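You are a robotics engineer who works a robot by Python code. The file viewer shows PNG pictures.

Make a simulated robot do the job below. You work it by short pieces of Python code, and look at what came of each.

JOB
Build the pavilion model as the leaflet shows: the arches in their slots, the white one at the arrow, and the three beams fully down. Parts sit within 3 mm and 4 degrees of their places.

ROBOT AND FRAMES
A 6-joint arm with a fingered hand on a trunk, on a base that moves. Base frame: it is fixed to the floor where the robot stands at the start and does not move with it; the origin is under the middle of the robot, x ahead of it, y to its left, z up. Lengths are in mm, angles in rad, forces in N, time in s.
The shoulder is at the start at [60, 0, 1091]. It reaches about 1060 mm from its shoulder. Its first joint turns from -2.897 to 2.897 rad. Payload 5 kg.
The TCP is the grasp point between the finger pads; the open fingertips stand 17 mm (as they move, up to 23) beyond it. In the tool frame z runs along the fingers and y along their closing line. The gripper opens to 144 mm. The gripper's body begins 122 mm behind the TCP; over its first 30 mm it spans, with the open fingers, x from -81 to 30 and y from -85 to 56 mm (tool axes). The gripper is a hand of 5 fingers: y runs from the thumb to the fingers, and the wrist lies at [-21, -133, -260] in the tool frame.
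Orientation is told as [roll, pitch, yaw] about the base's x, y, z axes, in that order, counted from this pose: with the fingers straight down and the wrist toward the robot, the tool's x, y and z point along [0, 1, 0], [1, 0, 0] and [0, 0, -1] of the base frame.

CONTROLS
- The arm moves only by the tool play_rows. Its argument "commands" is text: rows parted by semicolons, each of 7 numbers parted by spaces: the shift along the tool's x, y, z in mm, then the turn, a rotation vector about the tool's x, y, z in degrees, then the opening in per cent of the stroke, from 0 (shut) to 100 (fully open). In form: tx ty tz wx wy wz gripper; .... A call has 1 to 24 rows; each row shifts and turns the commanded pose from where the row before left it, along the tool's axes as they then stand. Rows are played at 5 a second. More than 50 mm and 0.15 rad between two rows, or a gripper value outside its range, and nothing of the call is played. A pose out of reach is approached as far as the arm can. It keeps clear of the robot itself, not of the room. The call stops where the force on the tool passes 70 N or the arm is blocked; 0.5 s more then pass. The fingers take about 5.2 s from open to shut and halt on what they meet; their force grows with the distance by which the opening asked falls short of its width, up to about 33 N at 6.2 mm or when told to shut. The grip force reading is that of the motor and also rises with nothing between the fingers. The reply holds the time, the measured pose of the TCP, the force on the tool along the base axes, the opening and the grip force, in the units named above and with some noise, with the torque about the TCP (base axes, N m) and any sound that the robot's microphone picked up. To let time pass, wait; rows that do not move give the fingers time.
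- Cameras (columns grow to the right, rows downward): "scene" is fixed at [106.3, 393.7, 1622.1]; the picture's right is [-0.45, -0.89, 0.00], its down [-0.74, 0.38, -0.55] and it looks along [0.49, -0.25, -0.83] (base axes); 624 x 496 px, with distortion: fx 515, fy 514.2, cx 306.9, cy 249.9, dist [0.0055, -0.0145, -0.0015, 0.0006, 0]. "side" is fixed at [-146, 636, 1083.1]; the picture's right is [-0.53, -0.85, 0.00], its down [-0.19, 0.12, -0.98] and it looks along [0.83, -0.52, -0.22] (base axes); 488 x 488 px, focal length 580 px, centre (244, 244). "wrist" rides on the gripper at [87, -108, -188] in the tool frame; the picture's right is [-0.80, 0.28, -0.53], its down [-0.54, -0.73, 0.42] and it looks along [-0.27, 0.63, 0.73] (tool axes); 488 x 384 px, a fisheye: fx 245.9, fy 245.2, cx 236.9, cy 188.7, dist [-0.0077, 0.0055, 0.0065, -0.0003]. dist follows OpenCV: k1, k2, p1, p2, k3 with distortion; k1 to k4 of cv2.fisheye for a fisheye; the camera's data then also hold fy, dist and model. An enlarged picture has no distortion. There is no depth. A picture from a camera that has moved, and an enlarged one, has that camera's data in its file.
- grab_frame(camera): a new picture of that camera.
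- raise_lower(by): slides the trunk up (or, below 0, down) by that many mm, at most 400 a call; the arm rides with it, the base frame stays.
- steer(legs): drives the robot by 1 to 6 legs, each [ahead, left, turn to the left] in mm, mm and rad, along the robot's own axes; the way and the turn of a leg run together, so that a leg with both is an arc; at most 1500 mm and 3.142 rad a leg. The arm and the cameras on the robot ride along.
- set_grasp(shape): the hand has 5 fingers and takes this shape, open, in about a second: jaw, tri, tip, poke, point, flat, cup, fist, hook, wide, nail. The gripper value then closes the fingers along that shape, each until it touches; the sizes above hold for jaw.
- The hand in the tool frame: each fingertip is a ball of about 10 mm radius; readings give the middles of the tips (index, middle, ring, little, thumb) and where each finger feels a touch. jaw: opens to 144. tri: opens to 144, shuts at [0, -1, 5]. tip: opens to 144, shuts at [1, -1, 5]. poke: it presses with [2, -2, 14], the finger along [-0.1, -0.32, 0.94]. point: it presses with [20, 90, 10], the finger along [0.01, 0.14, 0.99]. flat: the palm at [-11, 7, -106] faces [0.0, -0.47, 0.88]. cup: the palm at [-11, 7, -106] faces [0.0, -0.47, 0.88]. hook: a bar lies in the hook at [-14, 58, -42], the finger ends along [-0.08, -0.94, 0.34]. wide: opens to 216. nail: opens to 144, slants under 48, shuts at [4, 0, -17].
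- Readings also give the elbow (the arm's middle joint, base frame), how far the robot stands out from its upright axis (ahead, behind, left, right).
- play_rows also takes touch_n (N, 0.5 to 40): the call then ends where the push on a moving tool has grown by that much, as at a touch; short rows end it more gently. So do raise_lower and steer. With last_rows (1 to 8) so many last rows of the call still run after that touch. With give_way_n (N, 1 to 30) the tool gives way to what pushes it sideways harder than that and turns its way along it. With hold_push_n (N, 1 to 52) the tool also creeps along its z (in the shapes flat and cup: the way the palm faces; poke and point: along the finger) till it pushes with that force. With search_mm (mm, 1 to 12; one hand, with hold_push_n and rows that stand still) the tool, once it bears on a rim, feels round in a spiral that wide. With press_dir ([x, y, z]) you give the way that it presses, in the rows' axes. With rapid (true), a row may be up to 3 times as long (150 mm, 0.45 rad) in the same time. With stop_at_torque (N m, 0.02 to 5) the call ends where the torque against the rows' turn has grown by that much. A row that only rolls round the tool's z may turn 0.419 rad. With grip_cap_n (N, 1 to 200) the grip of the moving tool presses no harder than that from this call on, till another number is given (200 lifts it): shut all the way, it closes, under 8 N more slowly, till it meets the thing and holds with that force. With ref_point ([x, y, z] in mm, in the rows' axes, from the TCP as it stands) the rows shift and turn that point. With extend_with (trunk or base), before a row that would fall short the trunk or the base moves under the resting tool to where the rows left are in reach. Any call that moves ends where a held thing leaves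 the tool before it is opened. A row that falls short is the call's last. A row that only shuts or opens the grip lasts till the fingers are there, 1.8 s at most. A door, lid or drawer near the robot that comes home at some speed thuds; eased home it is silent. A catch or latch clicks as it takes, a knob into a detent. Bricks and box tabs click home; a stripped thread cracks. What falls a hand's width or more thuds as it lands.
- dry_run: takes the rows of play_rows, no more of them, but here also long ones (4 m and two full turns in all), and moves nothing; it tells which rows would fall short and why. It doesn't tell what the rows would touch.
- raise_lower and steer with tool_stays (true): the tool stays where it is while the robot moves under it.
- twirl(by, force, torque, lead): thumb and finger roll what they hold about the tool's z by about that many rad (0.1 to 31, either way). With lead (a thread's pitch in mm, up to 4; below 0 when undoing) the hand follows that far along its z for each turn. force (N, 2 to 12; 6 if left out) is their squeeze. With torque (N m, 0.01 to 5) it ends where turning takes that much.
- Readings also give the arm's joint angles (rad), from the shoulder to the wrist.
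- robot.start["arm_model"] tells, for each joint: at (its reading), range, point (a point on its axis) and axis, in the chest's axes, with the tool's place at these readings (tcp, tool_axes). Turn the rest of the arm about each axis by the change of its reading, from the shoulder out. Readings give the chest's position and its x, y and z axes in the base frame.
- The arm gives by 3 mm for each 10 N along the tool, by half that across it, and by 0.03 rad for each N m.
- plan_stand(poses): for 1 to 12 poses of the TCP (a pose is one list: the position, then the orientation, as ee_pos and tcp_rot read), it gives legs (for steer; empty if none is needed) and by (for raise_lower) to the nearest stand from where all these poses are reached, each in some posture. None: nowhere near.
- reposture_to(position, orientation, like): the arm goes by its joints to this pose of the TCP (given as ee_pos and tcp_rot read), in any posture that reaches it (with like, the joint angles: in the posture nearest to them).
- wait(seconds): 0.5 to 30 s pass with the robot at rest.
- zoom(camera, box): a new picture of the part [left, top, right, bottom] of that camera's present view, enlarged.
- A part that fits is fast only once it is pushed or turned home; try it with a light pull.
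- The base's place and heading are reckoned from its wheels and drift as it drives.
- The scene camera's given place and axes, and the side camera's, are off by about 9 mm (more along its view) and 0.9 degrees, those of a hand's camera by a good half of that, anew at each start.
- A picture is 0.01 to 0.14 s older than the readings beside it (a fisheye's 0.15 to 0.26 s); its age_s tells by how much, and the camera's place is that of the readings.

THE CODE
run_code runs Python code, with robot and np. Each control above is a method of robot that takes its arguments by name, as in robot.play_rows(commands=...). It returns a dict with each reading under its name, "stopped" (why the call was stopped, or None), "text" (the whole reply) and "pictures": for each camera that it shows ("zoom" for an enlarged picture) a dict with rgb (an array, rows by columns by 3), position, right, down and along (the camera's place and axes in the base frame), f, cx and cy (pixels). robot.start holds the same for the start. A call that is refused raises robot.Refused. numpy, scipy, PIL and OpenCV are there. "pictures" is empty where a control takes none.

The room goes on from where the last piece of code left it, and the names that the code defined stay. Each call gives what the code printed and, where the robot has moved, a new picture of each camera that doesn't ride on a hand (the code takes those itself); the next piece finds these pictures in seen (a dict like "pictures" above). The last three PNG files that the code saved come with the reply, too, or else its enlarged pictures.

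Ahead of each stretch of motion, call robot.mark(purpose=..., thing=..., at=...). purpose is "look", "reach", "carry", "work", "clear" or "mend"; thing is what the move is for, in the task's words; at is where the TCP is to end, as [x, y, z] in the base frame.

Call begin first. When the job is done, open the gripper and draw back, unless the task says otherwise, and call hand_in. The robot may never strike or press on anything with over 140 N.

Request:
begin()

```text
The code runs in /workdir/runs/start0.
t: 0.0
ee_pos: [505.9, -54.2, 1005.3]
tcp_rot: [-0.002, 0.0, 0.0]
wrist_force: [0.9, -0.5, -0.3]
wrist_torque: [-0.01, 0.01, 0.0]
gripper_width: 143.7
gripper_force: 0.0
shape: jaw
fingertips: [[8.4, 80.6, 5.0], [-15.5, 82.0, 6.2], [-38.9, 83.1, -0.2], [-60.5, 80.8, -26.5], [0.0, -83.7, 2.8]]
joint angles: [0.241, -0.248, 0.0, 2.36, 0.234, 0.489, -0.646]
elbow: [11.0, 11.3, 1443.3]
trunk travel left (down, up): [-500.0, 90.0]
robot x, y, heading: [-2.1, 2.3, -0.002]
stands out: [615.0, 319.0, 319.0, 319.0]
chest position: [0.9, 0.5, 1090.3]
chest axes: [[1.0, 0.0, -0.0004], [0.0, 1.0, -0.0003], [0.0004, 0.0003, 1.0]]
at 0 s; pictures: scene, side
```

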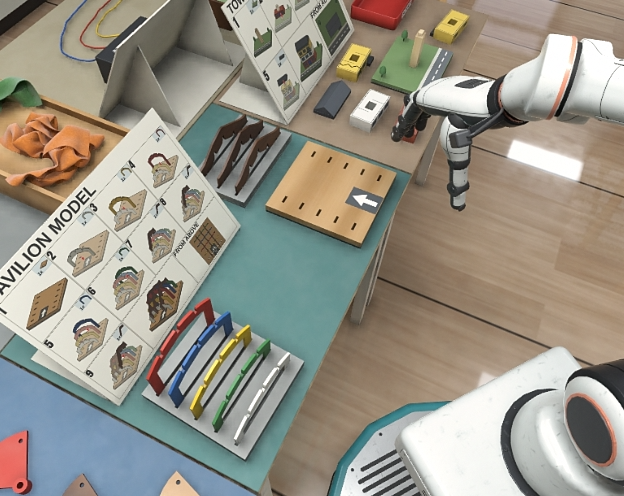

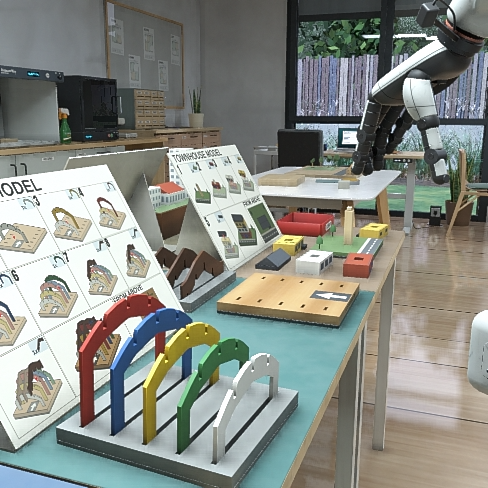

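```python
from PIL import Image
import cv2
print(robot.start.keys())
print(robot.start['arm_model'])
for k,p in robot.start['pictures'].items():
    print(k,{a:b for a,b in p.items() if a!='rgb'})
r=robot.zoom(camera='scene',box=[0,100,250,410])
print(r['text'])
print({a:b for a,b in r['pictures']['zoom'].items() if a!='rgb'}, r['pictures']['zoom']['rgb'].shape)
```

```text
dict_keys(['stopped', 'text', 't', 'ee_pos', 'tcp_rot', 'wrist_force', 'wrist_torque', 'gripper_width', 'gripper_force', 'shape', 'fingertips', 'joint angles', 'elbow', 'trunk travel left (down, up)', 'robot x, y, heading', 'stands out', 'chest position', 'chest axes', 'pictures', 'arm_model'])
{'at': [0.24033, -0.24836, 0.0, 2.36038, 0.23387, 0.48817, -0.64612], 'range': [[-2.86234, 2.86234], [-1.46608, 2.05949], [0.0, 0.0], [0.03491, 2.56563], [-2.86234, 2.86234], [-2.86234, 2.86234], [-3.00197, 3.00197]], 'point': [[59.7, -0.3, -171.4], [59.6, -0.3, 0.3], [34.2, 5.9, 103.1], [11.9, 11.3, 352.7], [140.7, -20.3, 318.7], [373.0, -77.2, 175.0], [415.2, -77.2, 119.2]], 'axis': [[0.0004, 0.0003, -1.0], [0.2381, 0.9713, 0.0004], [0.0, 0.0, 0.0], [0.2381, 0.9713, 0.0004], [0.8326, -0.2039, -0.5149], [0.7174, 0.6915, -0.0852], [0.6022, 0.0003, -0.7984]], 'slides': [False, False, False, False, False, False, False], 'tcp': [506.5, -55.8, -85.1], 'tool_axes': [[0.0, 1.0, 0.0003], [1.0, 0.0, 0.0004], [0.0004, 0.0003, -1.0]]}
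scene {'position': array([ 106.3,  393.7, 1622.1]), 'right': array([-0.4546, -0.8907,  0.    ]), 'down': array([-0.7418,  0.3786, -0.5535]), 'along': array([ 0.493 , -0.2516, -0.8328]), 'f': 515.0, 'cx': 306.9, 'cy': 249.9, 'fy': 514.2, 'dist': array([ 0.0055, -0.0145, -0.0015,  0.0006,  0.    ]), 'model': 'radial', 'age_s': 0.073}
wrist {'position': array([ 398.7,   33.3, 1193. ]), 'right': array([ 0.284 , -0.796 ,  0.5346]), 'down': array([-0.7262, -0.5426, -0.4222]), 'along': array([ 0.6261, -0.2684, -0.7322]), 'f': 245.9, 'cx': 236.9, 'cy': 188.7, 'fy': 245.2, 'dist': array([-0.0077,  0.0055,  0.0065, -0.0003]), 'model': 'fisheye', 'age_s': 0.214}
side {'position': array([-146. ,  636. , 1083.1]), 'right': array([-0.531 , -0.8474,  0.    ]), 'down': array([-0.1856,  0.1163, -0.9757]), 'along': array([ 0.8268, -0.5181, -0.219 ]), 'f': 580.2, 'cx': 244.0, 'cy': 244.0, 'age_s': 0.079}
1.60 times; it has an f, cx and cy of its own
{'position': array([ 106.3,  393.7, 1622.1]), 'right': array([-0.4546, -0.8907,  0.    ]), 'down': array([-0.7418,  0.3786, -0.5535]), 'along': array([ 0.493 , -0.2516, -0.8328]), 'f': 822.7, 'cx': 509.1, 'cy': 239.3, 'age_s': 0.073} (497, 624, 3)
at 0 s; pictures: 002_zoom.png
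```

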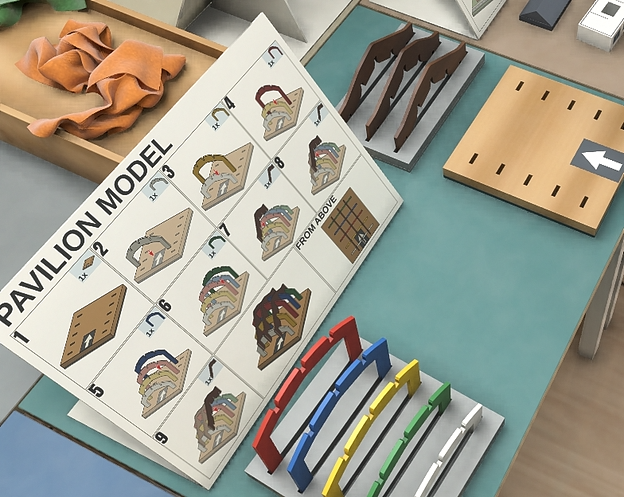

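```python
def Z(cam,box,name=None):
    r=robot.zoom(camera=cam,box=list(box))
    p=r['pictures']['zoom']
    if name: Image.fromarray(p['rgb']).save(name)
    return p
def mosaic(cam,box,step=(104,82),):
    pass
a=Z('scene',[20,220,124,302]);b=Z('scene',[90,140,194,222]);c=Z('scene',[60,300,164,382]);d=Z('scene',[90,245,194,327])
e=Z('scene',[130,180,234,262]);f=Z('scene',[135,260,239,342])
print(a['rgb'].shape)
def cat(ps,name,ax=1):
    ims=[p['rgb'] if isinstance(p,dict) else p for p in ps]
    h=min(i.shape[0] for i in ims);w=min(i.shape[1] for i in ims)
    Image.fromarray(np.concatenate([i[:h] if ax==1 else i[:,:w] for i in ims],ax)).save(name)
cat([a,b],'a.png');cat([c,d],'b.png');cat([e,f],'c.png')
```

```text
(497, 624, 3)
at 0 s; pictures: a.png, b.png, c.png
```

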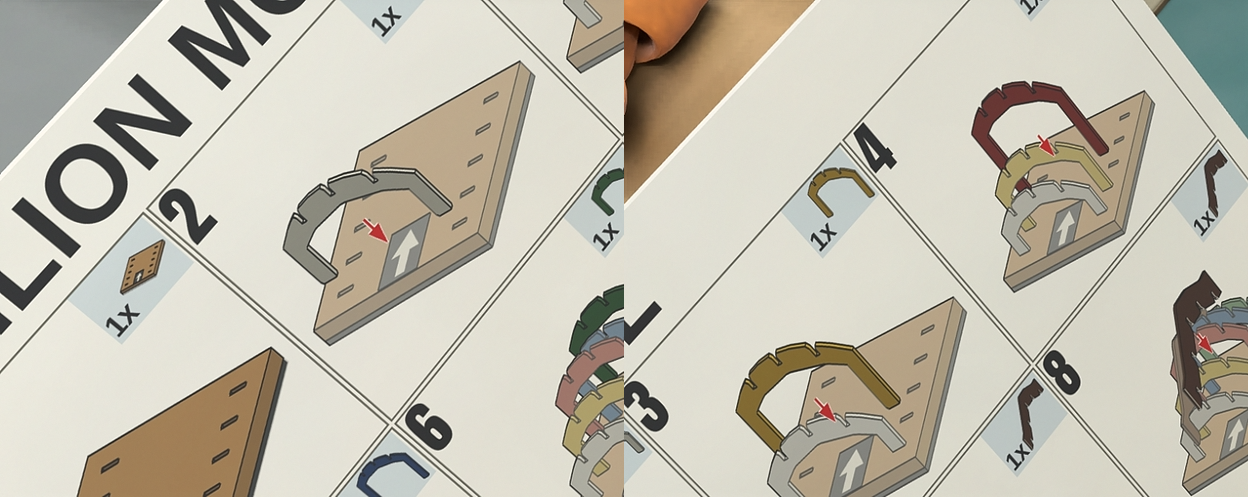

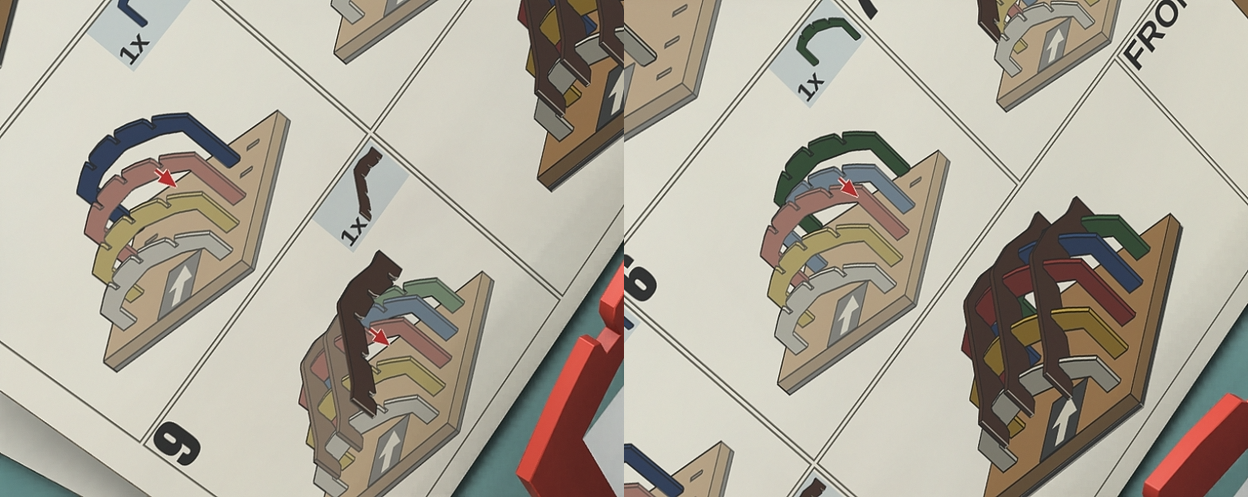

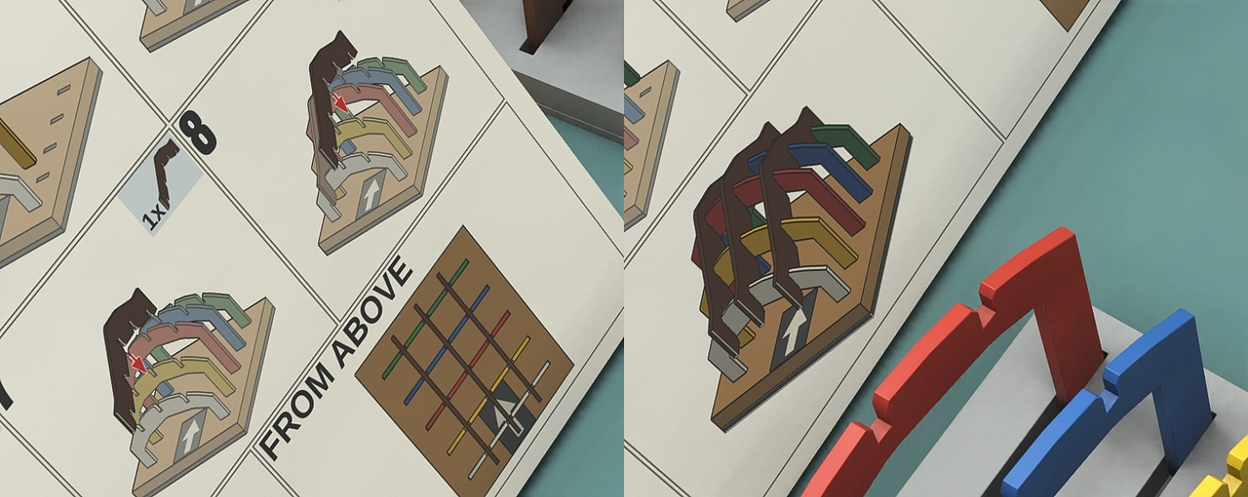

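```python
a=Z('scene',[190,100,310,210]);b=Z('scene',[255,130,405,250]);c=Z('scene',[130,290,320,470])
d=Z('side',[140,230,250,320]);e=Z('side',[205,250,365,340]);f=Z('side',[50,280,310,488])
cat([a,d],'a.png');cat([b,e],'b.png');cat([c,f],'c.png')
```

```text
at 0 s; pictures: a.png, b.png, c.png
```

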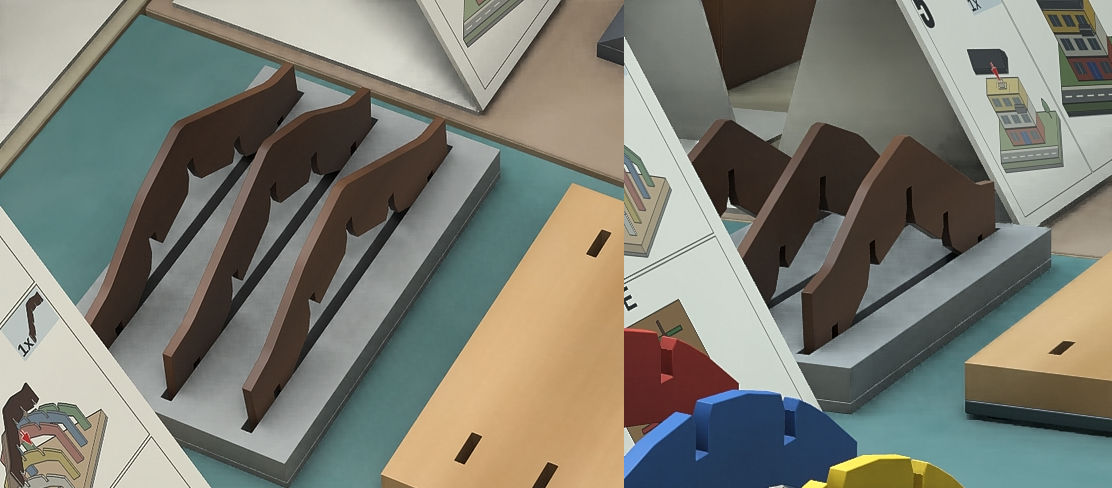

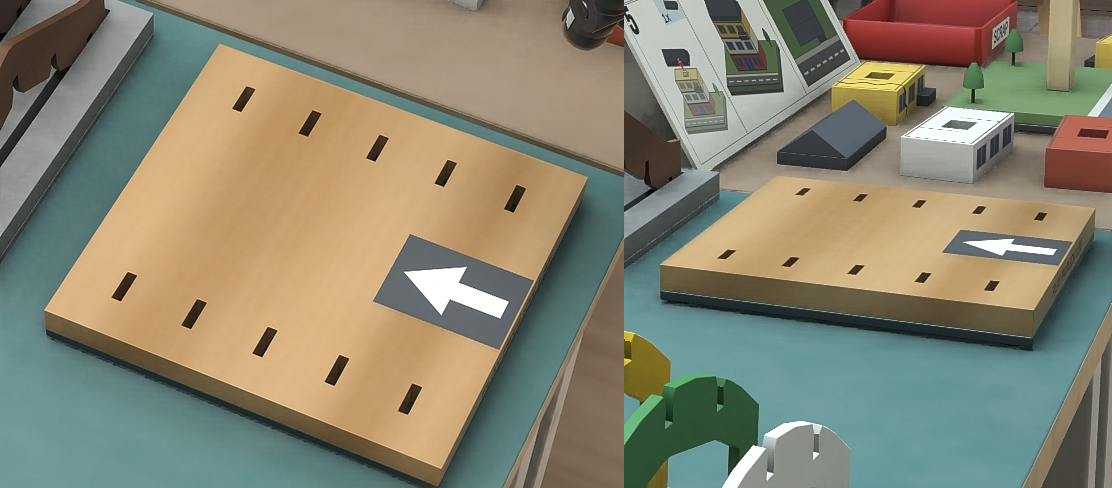

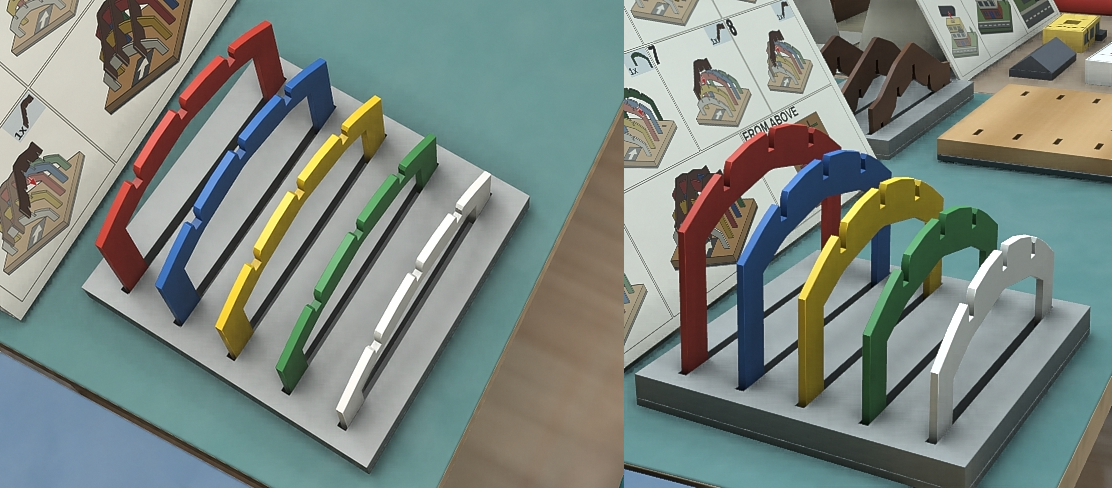

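```python
r=robot.grab_frame(camera='wrist');print(r['text'])
w=r['pictures']['wrist'];Image.fromarray(w['rgb']).resize((976,768)).save('a.png')
```

```text
taken
at 0 s; pictures: a.png
```

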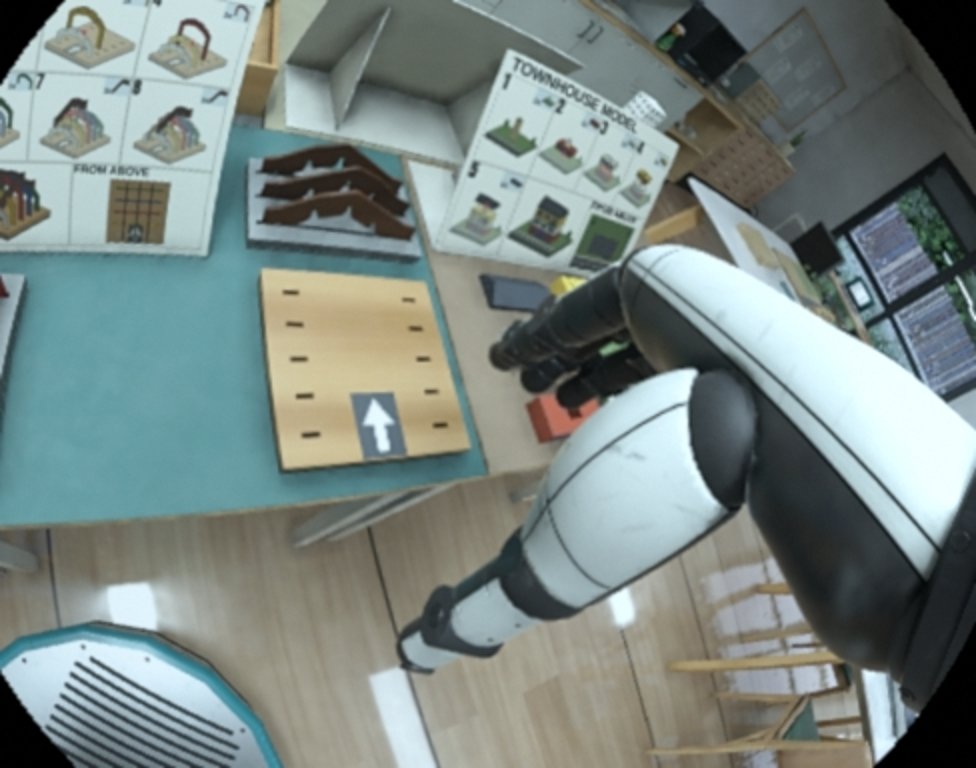

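```python
from scipy.spatial.transform import Rotation as Rot
from scipy.optimize import least_squares
from scipy import ndimage as ndi
np.set_printoptions(precision=2,suppress=True,linewidth=160)
def axes(p):
    M=np.array([p['right'],p['down'],p['along']],float)
    U,_,V=np.linalg.svd(M);return U@V
def norm_xy(p,uv):
    uv=np.atleast_2d(np.array(uv,float))
    K=np.array([[p['f'],0,p['cx']],[0,p.get('fy',p['f']),p['cy']],[0,0,1]])
    if p.get('model')=='fisheye':
        return cv2.fisheye.undistortPoints(uv.reshape(-1,1,2),K,np.array(p['dist'],float)).reshape(-1,2)
    if p.get('model')=='radial':
        return cv2.undistortPoints(uv.reshape(-1,1,2),K,np.array(p['dist'],float)).reshape(-1,2)
    return (uv-[p['cx'],p['cy']])/[K[0,0],K[1,1]]
def ray(p,uv):
    n=norm_xy(p,uv);d=np.c_[n,np.ones(len(n))]@axes(p)
    return d/np.linalg.norm(d,axis=1)[:,None]
def proj(p,X):
    X=np.atleast_2d(np.array(X,float));c=(X-p['position'])@axes(p).T
    K=np.array([[p['f'],0,p['cx']],[0,p.get('fy',p['f']),p['cy']],[0,0,1]])
    if p.get('model')=='fisheye':
        r=np.hypot(c[:,0],c[:,1]);th=np.arctan2(r,c[:,2]);k=p['dist']
        td=th*(1+k[0]*th**2+k[1]*th**4+k[2]*th**6+k[3]*th**8)
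        return np.c_[K[0,0]*td*c[:,0]/r+K[0,2],K[1,1]*td*c[:,1]/r+K[1,2]]
    if p.get('model')=='radial':
        return cv2.projectPoints(c,np.zeros(3),np.zeros(3),K,np.array(p['dist'],float))[0].reshape(-1,2)
    return c[:,:2]/c[:,2:]*[K[0,0],K[1,1]]+[p['cx'],p['cy']]
def onz(p,uv,z):
    d=ray(p,uv);t=(z-p['position'][2])/d[:,2];return p['position']+d*t[:,None]
def tri(obs):
    A=np.zeros((3,3));b=np.zeros(3)
    for p,uv in obs:
        d=ray(p,uv)[0];M=np.eye(3)-np.outer(d,d);A+=M;b+=M@p['position']
    X=np.linalg.solve(A,b)
    return X,[round(float(np.linalg.norm(np.cross(X-p['position'],ray(p,uv)[0]))),2) for p,uv in obs]
print(b['rgb'].shape,e['rgb'].shape)
ps=[(244,98),(310,123),(377,148),(445,173),(514,198),(124,286),(194,314),(265,342),(336,370),(409,398)]
pe=[(802,191),(860,197),(919,203),(979,210),(1041,216),(726,254),(790,262),(856,269),(923,277),(991,285)]
for u,v in zip(ps,pe):
    print(tri([(b,u),(e,(v[0]-624,v[1]))]))
pw=[(408,299),(415,328),(423,359),(431,391),(440,425),(290,292),(294,324),(299,358),(304,395),(310,434)]
for u,v in zip(ps,pw):
    print(tri([(b,u),(w,(v[0]/2,v[1]/2))]))
```

```text
(497, 624, 3) (488, 488, 3)
(array([848.45, -18.63, 744.89]), [14.68, 14.68])
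(array([813.81, -42.73, 745.31]), [15.24, 15.24])
(array([779.62, -66.8 , 745.69]), [15.7, 15.7])
(array([746.55, -91.39, 745.11]), [16.09, 16.09])
(array([ 712.86, -115.58,  745.59]), [16.65, 16.65])
(array([756.53, 100.23, 744.86]), [14.89, 14.89])
(array([722.51,  75.63, 744.79]), [15.25, 15.25])
(array([688.16,  51.31, 745.66]), [15.71, 15.71])
(array([654.83,  27.11, 745.79]), [16.28, 16.28])
(array([622.02,   2.69, 745.77]), [16.44, 16.44])
(array([871.23, -16.35, 714.66]), [10.48, 10.48])
(array([841.48, -44.84, 707.84]), [10.85, 10.85])
(array([812.58, -74.84, 699.35]), [11.46, 11.46])
(array([ 778.84, -102.69,  696.67]), [12.33, 12.33])
(array([ 742.49, -129.68,  697.48]), [13.7, 13.7])
(array([754.31, 112.25, 739.37]), [13.16, 13.16])
(array([721.62,  86.33, 737.97]), [13.26, 13.26])
(array([688.54,  60.53, 737.73]), [13.34, 13.34])
(array([653.61,  35.72, 740.01]), [14.29, 14.29])
(array([616.81,  11.96, 746.71]), [15.1, 15.1])
at 0 s; pictures: none, as the robot has not moved
```

```python
print(robot.grab_frame(camera='scene').keys())
w1=Z('wrist',[120,120,250,240]);print({k:v for k,v in w1.items() if k!='rgb'},w1['rgb'].shape)
w2=Z('wrist',[115,60,220,140]);w3=Z('wrist',[235,150,315,215]);w4=Z('wrist',[185,280,265,345])
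print({k:v for k,v in w4.items() if k!='rgb'},w4['rgb'].shape)
cat([w1,w2],'a.png');cat([w3,w4],'b.png')
s1=Z('scene',[375,85,500,220]);s2=Z('side',[340,70,470,200]);cat([s1,s2],'c.png')
```

```text
dict_keys(['stopped', 'text', 'taken', 'pictures'])
{'position': array([ 398.7,   33.3, 1193. ]), 'right': array([ 0.28, -0.8 ,  0.53]), 'down': array([-0.73, -0.54, -0.42]), 'along': array([ 0.63, -0.27, -0.73]), 'f': 832.6, 'cx': 442.3, 'cy': 278.1, 'age_s': 0.214} (488, 488, 3)
{'position': array([ 398.7,   33.3, 1193. ]), 'right': array([ 0.28, -0.8 ,  0.53]), 'down': array([-0.73, -0.54, -0.42]), 'along': array([ 0.63, -0.27, -0.73]), 'f': 1270.1, 'cx': 317.5, 'cy': -485.2, 'age_s': 0.214} (488, 488, 3)
at 0 s; pictures: a.png, b.png, c.png
```

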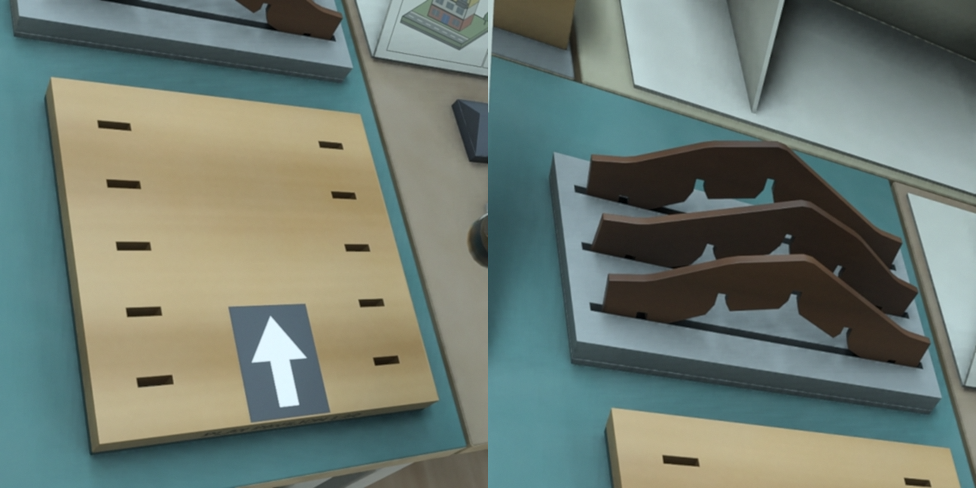

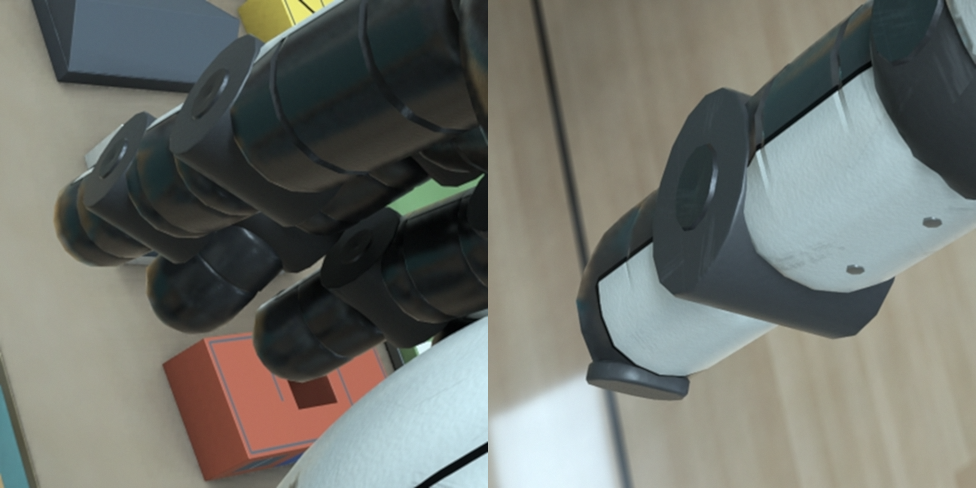

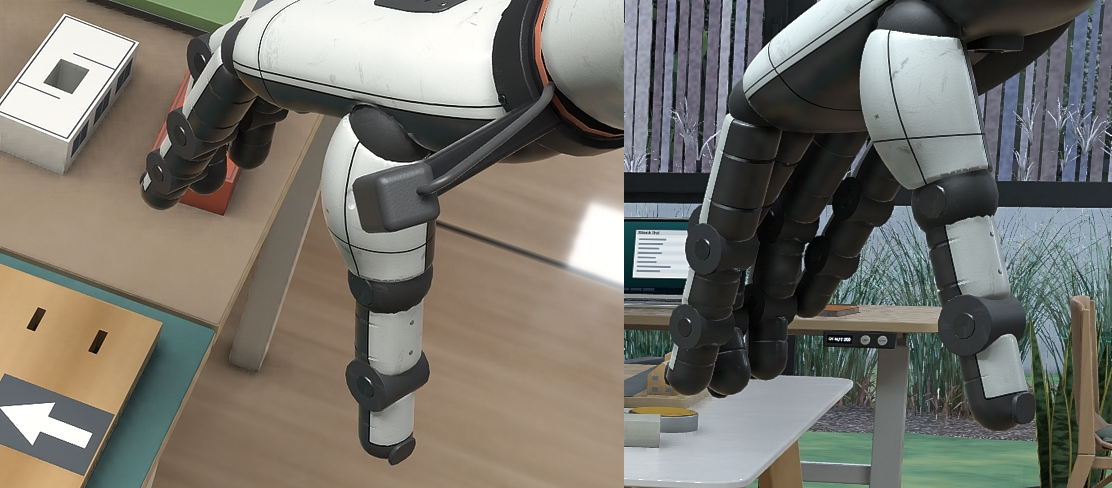

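```python
def mosaic(cam,box,scale=6):
    base=robot.grab_frame(camera=cam)['pictures'][cam]
    tw,th={'scene':(104,82),'side':(81,81),'wrist':(64,64)}[cam]
    tw*=6/scale;th*=6/scale
    l,t,r,b_=box
    nx=max(1,int(np.ceil((r-l-6)/(tw-6))));ny=max(1,int(np.ceil((b_-t-6)/(th-6))))
    H,W=base['rgb'].shape[:2]
    n=norm_xy(base,[(l,t),(r,t),(l,b_),(r,b_),((l+r)/2,t),((l+r)/2,b_),(l,(t+b_)/2),(r,(t+b_)/2)])
    f=base['f']*scale;lo=n.min(0);hi=n.max(0)
    size=np.minimum(np.ceil((hi-lo)*f).astype(int),4000);c=-lo*f
    out=np.zeros((size[1],size[0],3));wt=np.zeros((size[1],size[0]))
    for x in (np.linspace(l,r-tw,nx) if nx>1 else [(l+r-tw)/2]):
        for y in (np.linspace(t,b_-th,ny) if ny>1 else [(t+b_-th)/2]):
            x=float(np.clip(x,0,W-tw));y=float(np.clip(y,0,H-th))
            p=Z(cam,[int(x),int(y),int(x+tw),int(y+th)])
            s=f/p['f'];M=np.array([[s,0,c[0]-s*p['cx']],[0,s,c[1]-s*p['cy']]])
            h,w_=p['rgb'].shape[:2]
            m=np.minimum.outer(np.minimum(np.arange(h),np.arange(h)[::-1]),np.minimum(np.arange(w_),np.arange(w_)[::-1])).astype(float);m=np.maximum(m-1,0)
            mm=cv2.warpAffine(m,M,tuple(int(i) for i in size))
            out+=cv2.warpAffine(p['rgb'].astype(float),M,tuple(int(i) for i in size),flags=cv2.INTER_CUBIC)*mm[...,None];wt+=mm
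    q={k:base[k] for k in('position','right','down','along')}
    q.update(f=f,cx=c[0],cy=c[1],rgb=np.clip(out/np.maximum(wt,1e-6)[...,None],0,255).astype(np.uint8),cam=cam)
    return q
def view(p,box=None,k=1,pts=None,lines=None,name=None,grid=50,gamma=1):
    im=p['rgb']
    if gamma!=1: im=(255*(im/255.)**gamma).astype(np.uint8)
    if box is None: box=[0,0,im.shape[1],im.shape[0]]
    l,t,r,b_=[int(v) for v in box]
    M=np.array([[k,0,-k*l],[0,k,-k*t]],float)
    o=cv2.warpAffine(im,M,(int((r-l)*k),int((b_-t)*k)),flags=cv2.INTER_CUBIC)
    if grid:
        for x in range((l//grid+1)*grid,r,grid):
            cv2.line(o,(int((x-l)*k),0),(int((x-l)*k),6),(255,255,0),1);cv2.putText(o,str(x),(int((x-l)*k)-10,16),0,.33,(255,255,0),1)
        for y in range((t//grid+1)*grid,b_,grid):
            cv2.line(o,(0,int((y-t)*k)),(6,int((y-t)*k)),(255,255,0),1);cv2.putText(o,str(y),(8,int((y-t)*k)+3),0,.33,(255,255,0),1)
    T=lambda u:(int(round(np.clip((u[0]-l)*k,-1e5,1e5)*16)),int(round(np.clip((u[1]-t)*k,-1e5,1e5)*16)))
    if pts is not None:
        for u in pts: cv2.circle(o,T(u),int((u[2]*k if len(u)>2 else 3)*16),(255,0,255),1,cv2.LINE_AA,4)
    if lines is not None:
        for L in lines:
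            for u,v in zip(L[:-1],L[1:]): cv2.line(o,T(u),T(v),(255,0,255),1,cv2.LINE_AA,4)
    if name: Image.fromarray(o).save(name)
    return o
SC0=mosaic('scene',[0,80,500,496]);SI0=mosaic('side',[0,70,470,488]);WR0=mosaic('wrist',[90,55,320,345])
print(SC0['rgb'].shape,SI0['rgb'].shape,WR0['rgb'].shape)
def conv(p,q,uv): return norm_xy(p,uv)*q['f']+[q['cx'],q['cy']]
def darkc(p,uv,R=30):
    x,y=int(uv[0]),int(uv[1]);g=p['rgb'][y-R:y+R+1,x-R:x+R+1,0].astype(float)
    bg=np.median(g);lab,n=ndi.label(g<bg*0.62)
    cs=ndi.center_of_mass(lab>0,lab,range(1,n+1));i=np.argmin([np.hypot(c[0]-R,c[1]-R) for c in cs])+1
    m=ndi.binary_dilation(lab==i,iterations=2);wv=np.clip((bg*0.85-g)/(bg*0.4),0,1)*m
    cy,cx=ndi.center_of_mass(wv);return np.array([x-R+cx,y-R+cy])
slS=np.array([darkc(SC0,u) for u in conv(b,SC0,ps)])
slI=np.array([darkc(SI0,u,22) for u in conv(e,SI0,np.array(pe)-[624,0])])
slW=np.array([darkc(WR0,u,42) for u in conv(w,WR0,np.array(pw)/2)])
def bb(u,m=100): return [*(u.min(0)-m),*(u.max(0)+m)]
view(SC0,bb(slS,150),1,slS,name='a.png');view(SI0,bb(slI,150),1,slI,name='b.png');view(WR0,bb(slW,150),1,slW,name='c.png')
print(bb(slS,150),bb(slI,150),bb(slW,150))
```

```text
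(2507, 3009, 3) (2508, 2820, 3) (2330, 1814, 3)
[np.float64(1565.7975775858129), np.float64(293.1581721788106), np.float64(2432.537752612119), np.float64(1028.1596323424833)] [np.float64(1281.8180852319679), np.float64(1096.8122352188857), np.float64(2199.16391184573), np.float64(1581.8570812726366)] [np.float64(472.8497727848435), np.float64(623.3270232179378), np.float64(1254.5938650797887), np.float64(1376.200754384862)]
at 0 s; pictures: a.png, b.png, c.png
```

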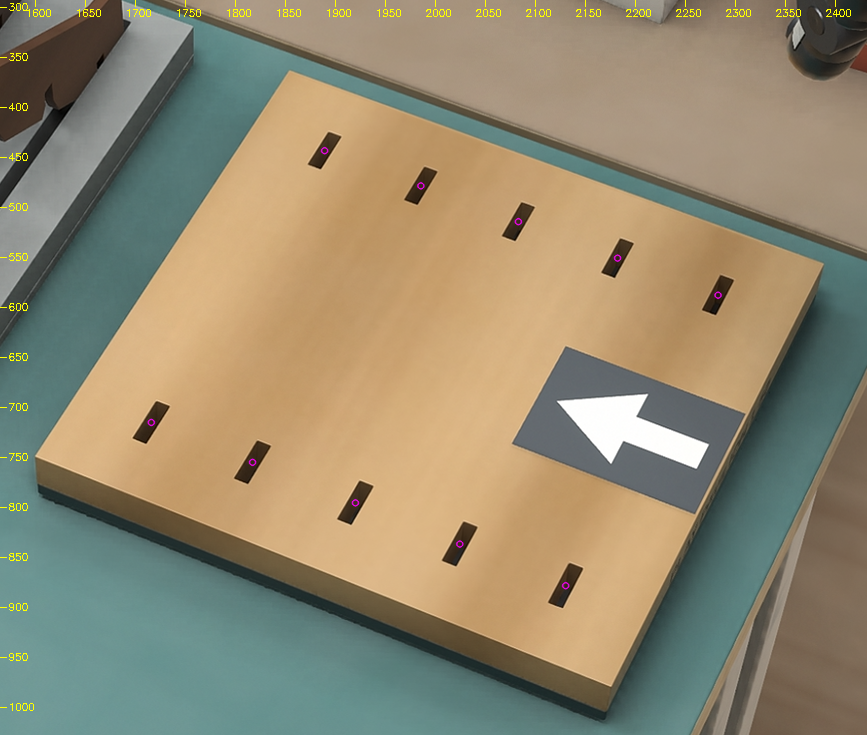

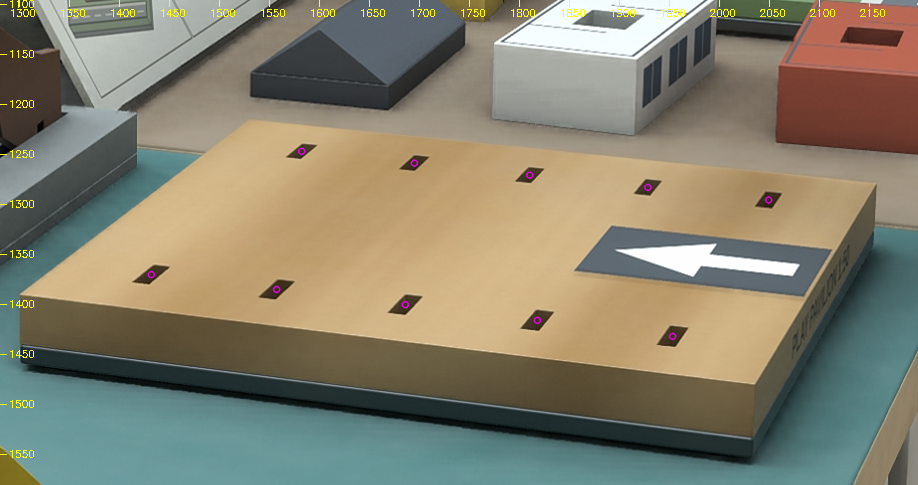

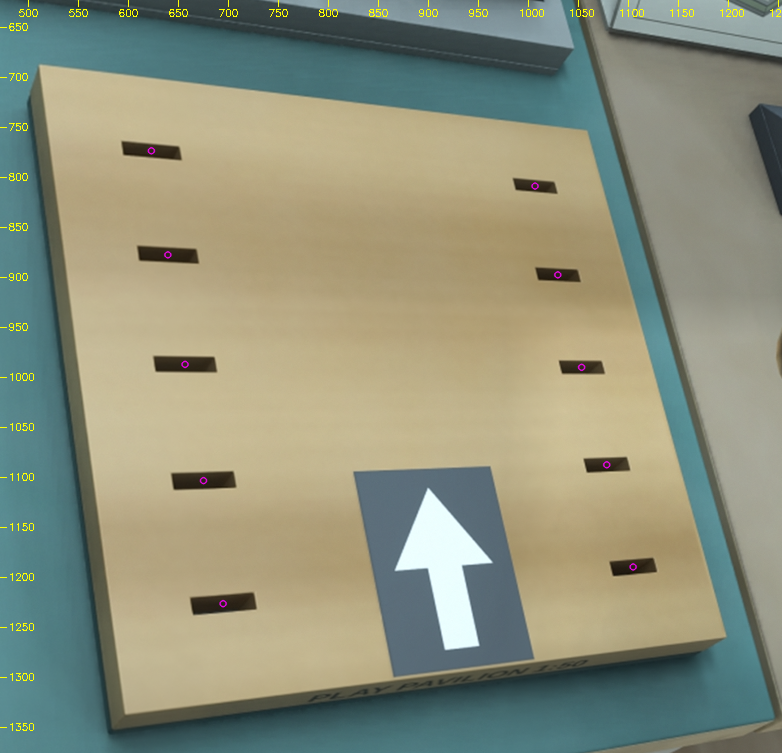

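```python
R0=np.array([[0,1,0],[1,0,0],[0,0,-1.]]).T
def Rof(rpy): return Rot.from_euler('xyz',rpy).as_matrix()@R0
st=robot.start
tips0=np.array(st['ee_pos'])+np.array(st['fingertips'])@Rof(st['tcp_rot']).T
def circ(p,X,r=10):
    u=proj(p,X);d=(X-p['position'])@axes(p)[2];return np.c_[u,p['f']*r/d]
for p,n in((SC0,'a.png'),(SI0,'b.png'),(WR0,'c.png')):
    c_=circ(p,tips0);print(c_)
print(st['ee_pos'],st['tcp_rot'])
cat([view(SC0,[2320,200,2570,450],2.4),view(SC0,[2640,600,2890,850],2.4)],'a.png')
cat([view(SI0,[2080,450,2330,700],2.4),view(SI0,[2500,480,2750,730],2.4)],'b.png')
cat([view(WR0,[1220,800,1620,1200],1.5),view(WR0,[800,1900,1200,2300],1.5)],'c.png')
```

```text
[[2468.32  381.88   35.71]
 [2536.01  354.02   35.4 ]
 [2607.06  308.01   35.36]
 [2695.7   217.45   36.09]
 [2855.63  779.02   39.39]]
[[2136.71  565.02   35.63]
 [2195.9   564.95   35.13]
 [2254.21  538.51   34.73]
 [2318.88  444.11   34.61]
 [2630.49  602.89   41.2 ]]
[[1274.44  980.11   52.71]
 [1368.8  1045.63   51.22]
 [1481.25 1092.22   50.83]
 [1660.15 1106.85   53.59]
 [ 992.6  1964.31   83.04]]
[505.9, -54.2, 1005.3] [-0.002, 0.0, 0.0]
at 0 s; pictures: a.png, b.png, c.png
```

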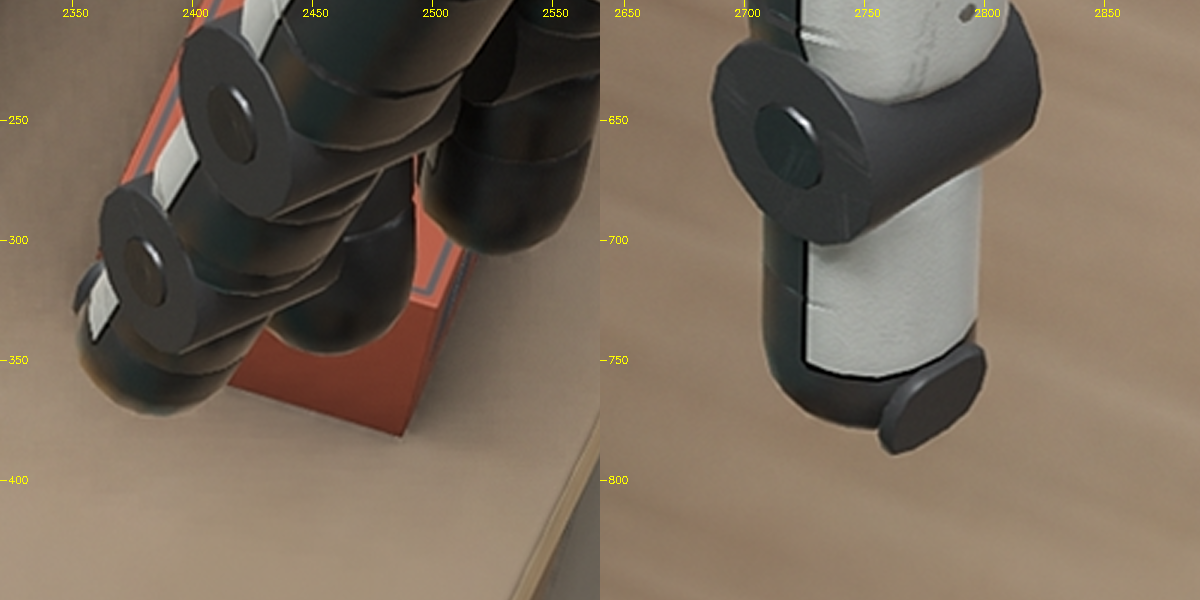

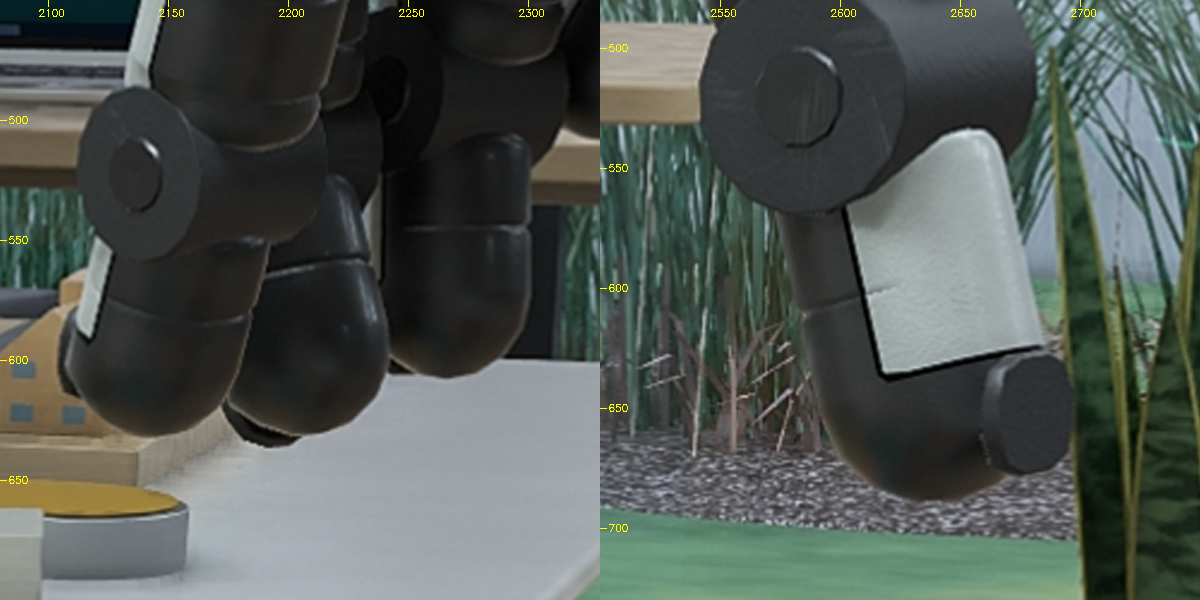

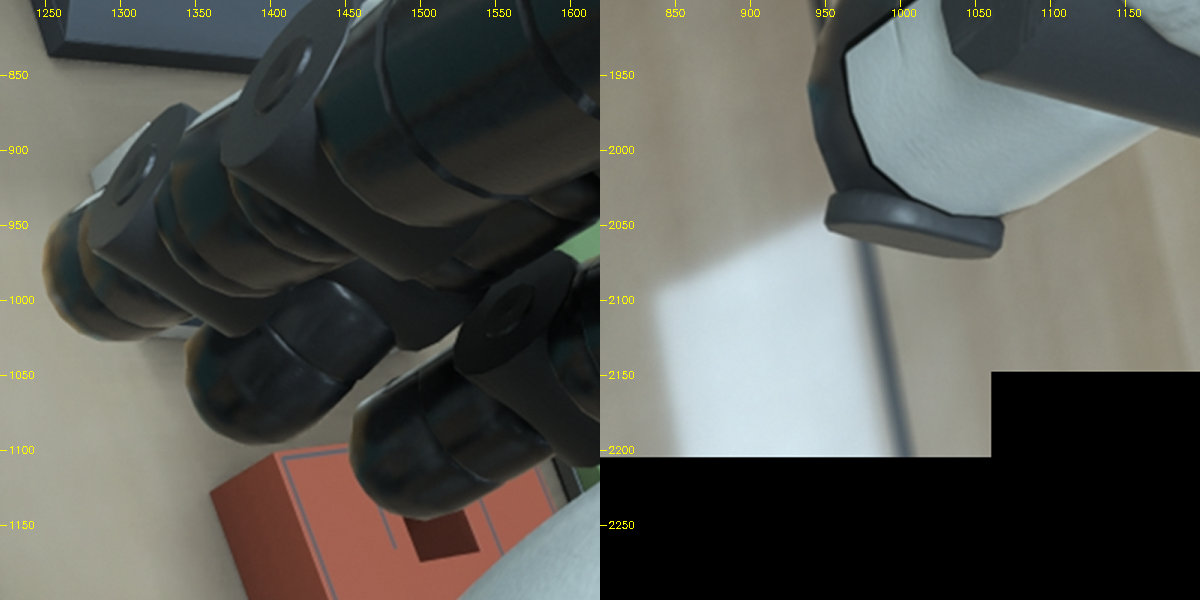

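```python
view(SC0,[820,1280,1860,2320],1,name='a.png');view(SI0,[320,1300,1820,2500],1,name='b.png')
```

```text
at 0 s; pictures: a.png, b.png
```

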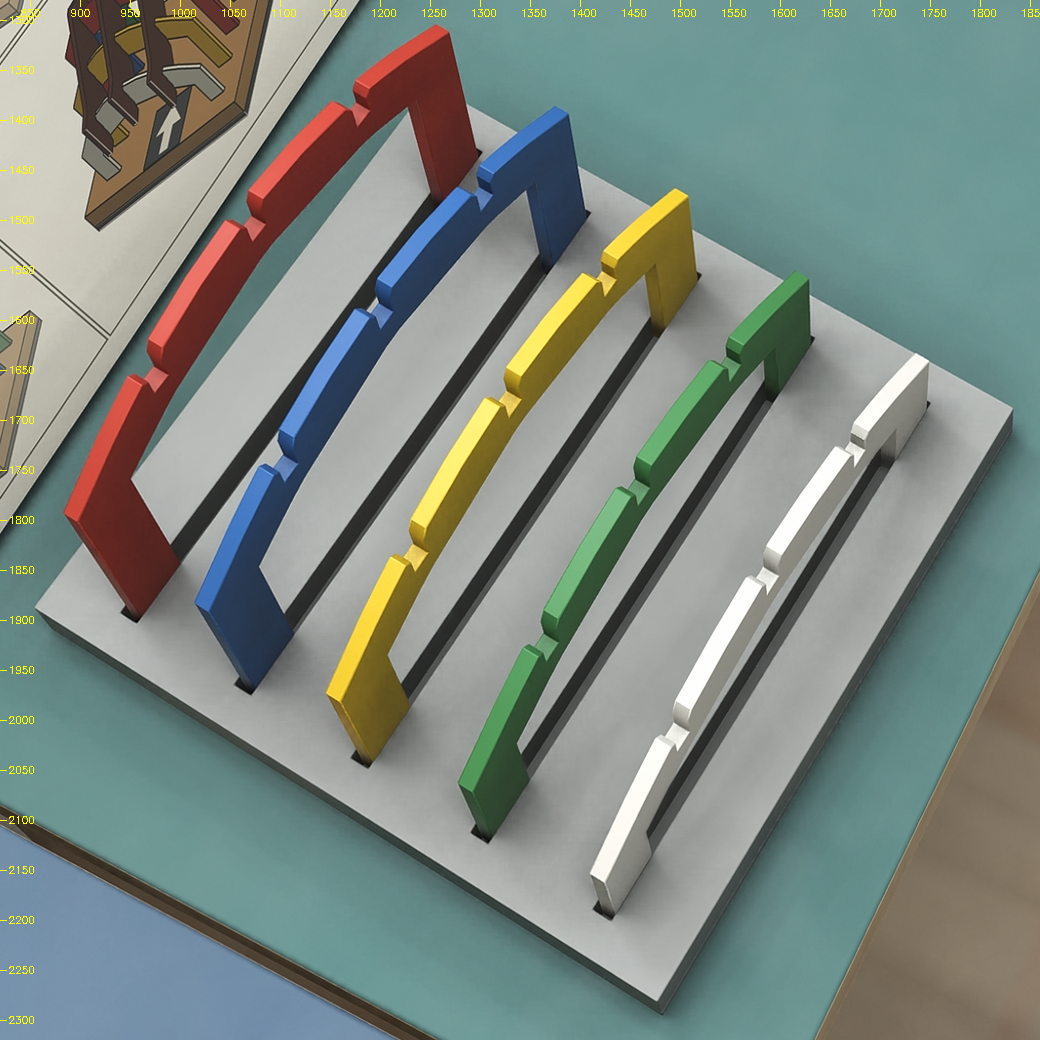

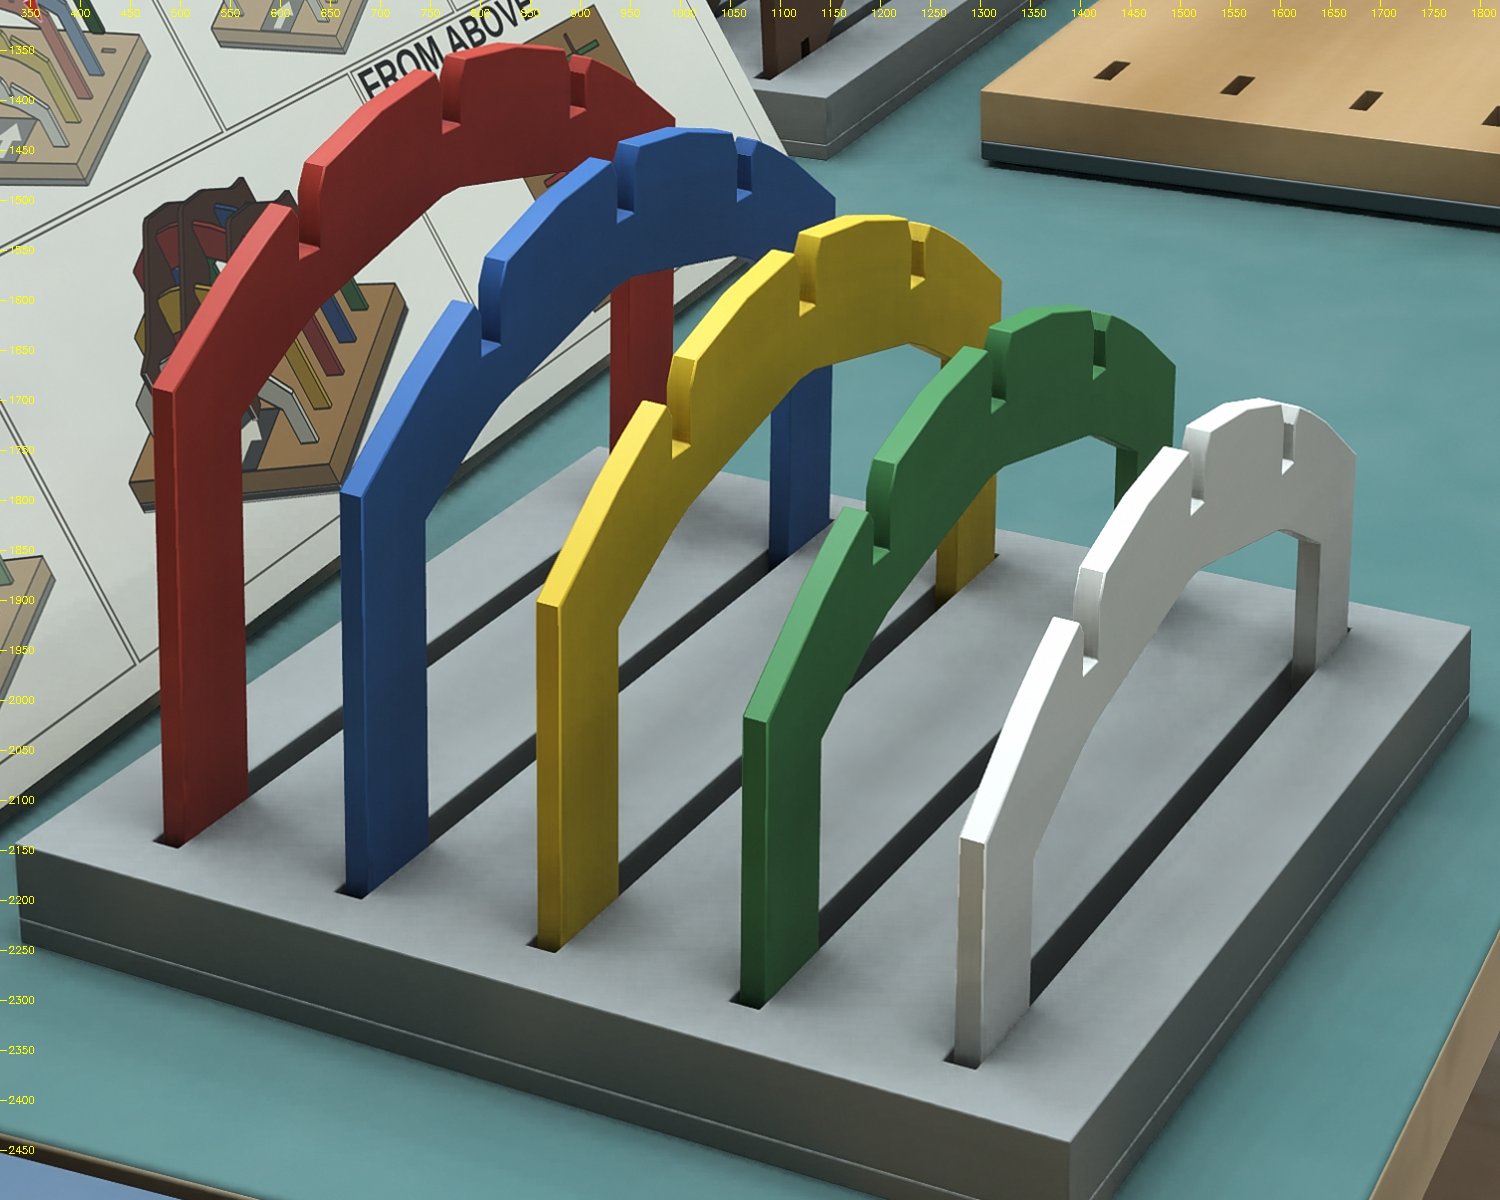

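```python
view(SC0,[1150,170,1800,780],1.6,name='a.png',gamma=.7);view(SI0,[900,1020,1450,1470],2,name='b.png',gamma=.7);view(WR0,[350,200,1100,700],1.6,name='c.png',gamma=.7)
```

```text
at 0 s; pictures: a.png, b.png, c.png
```

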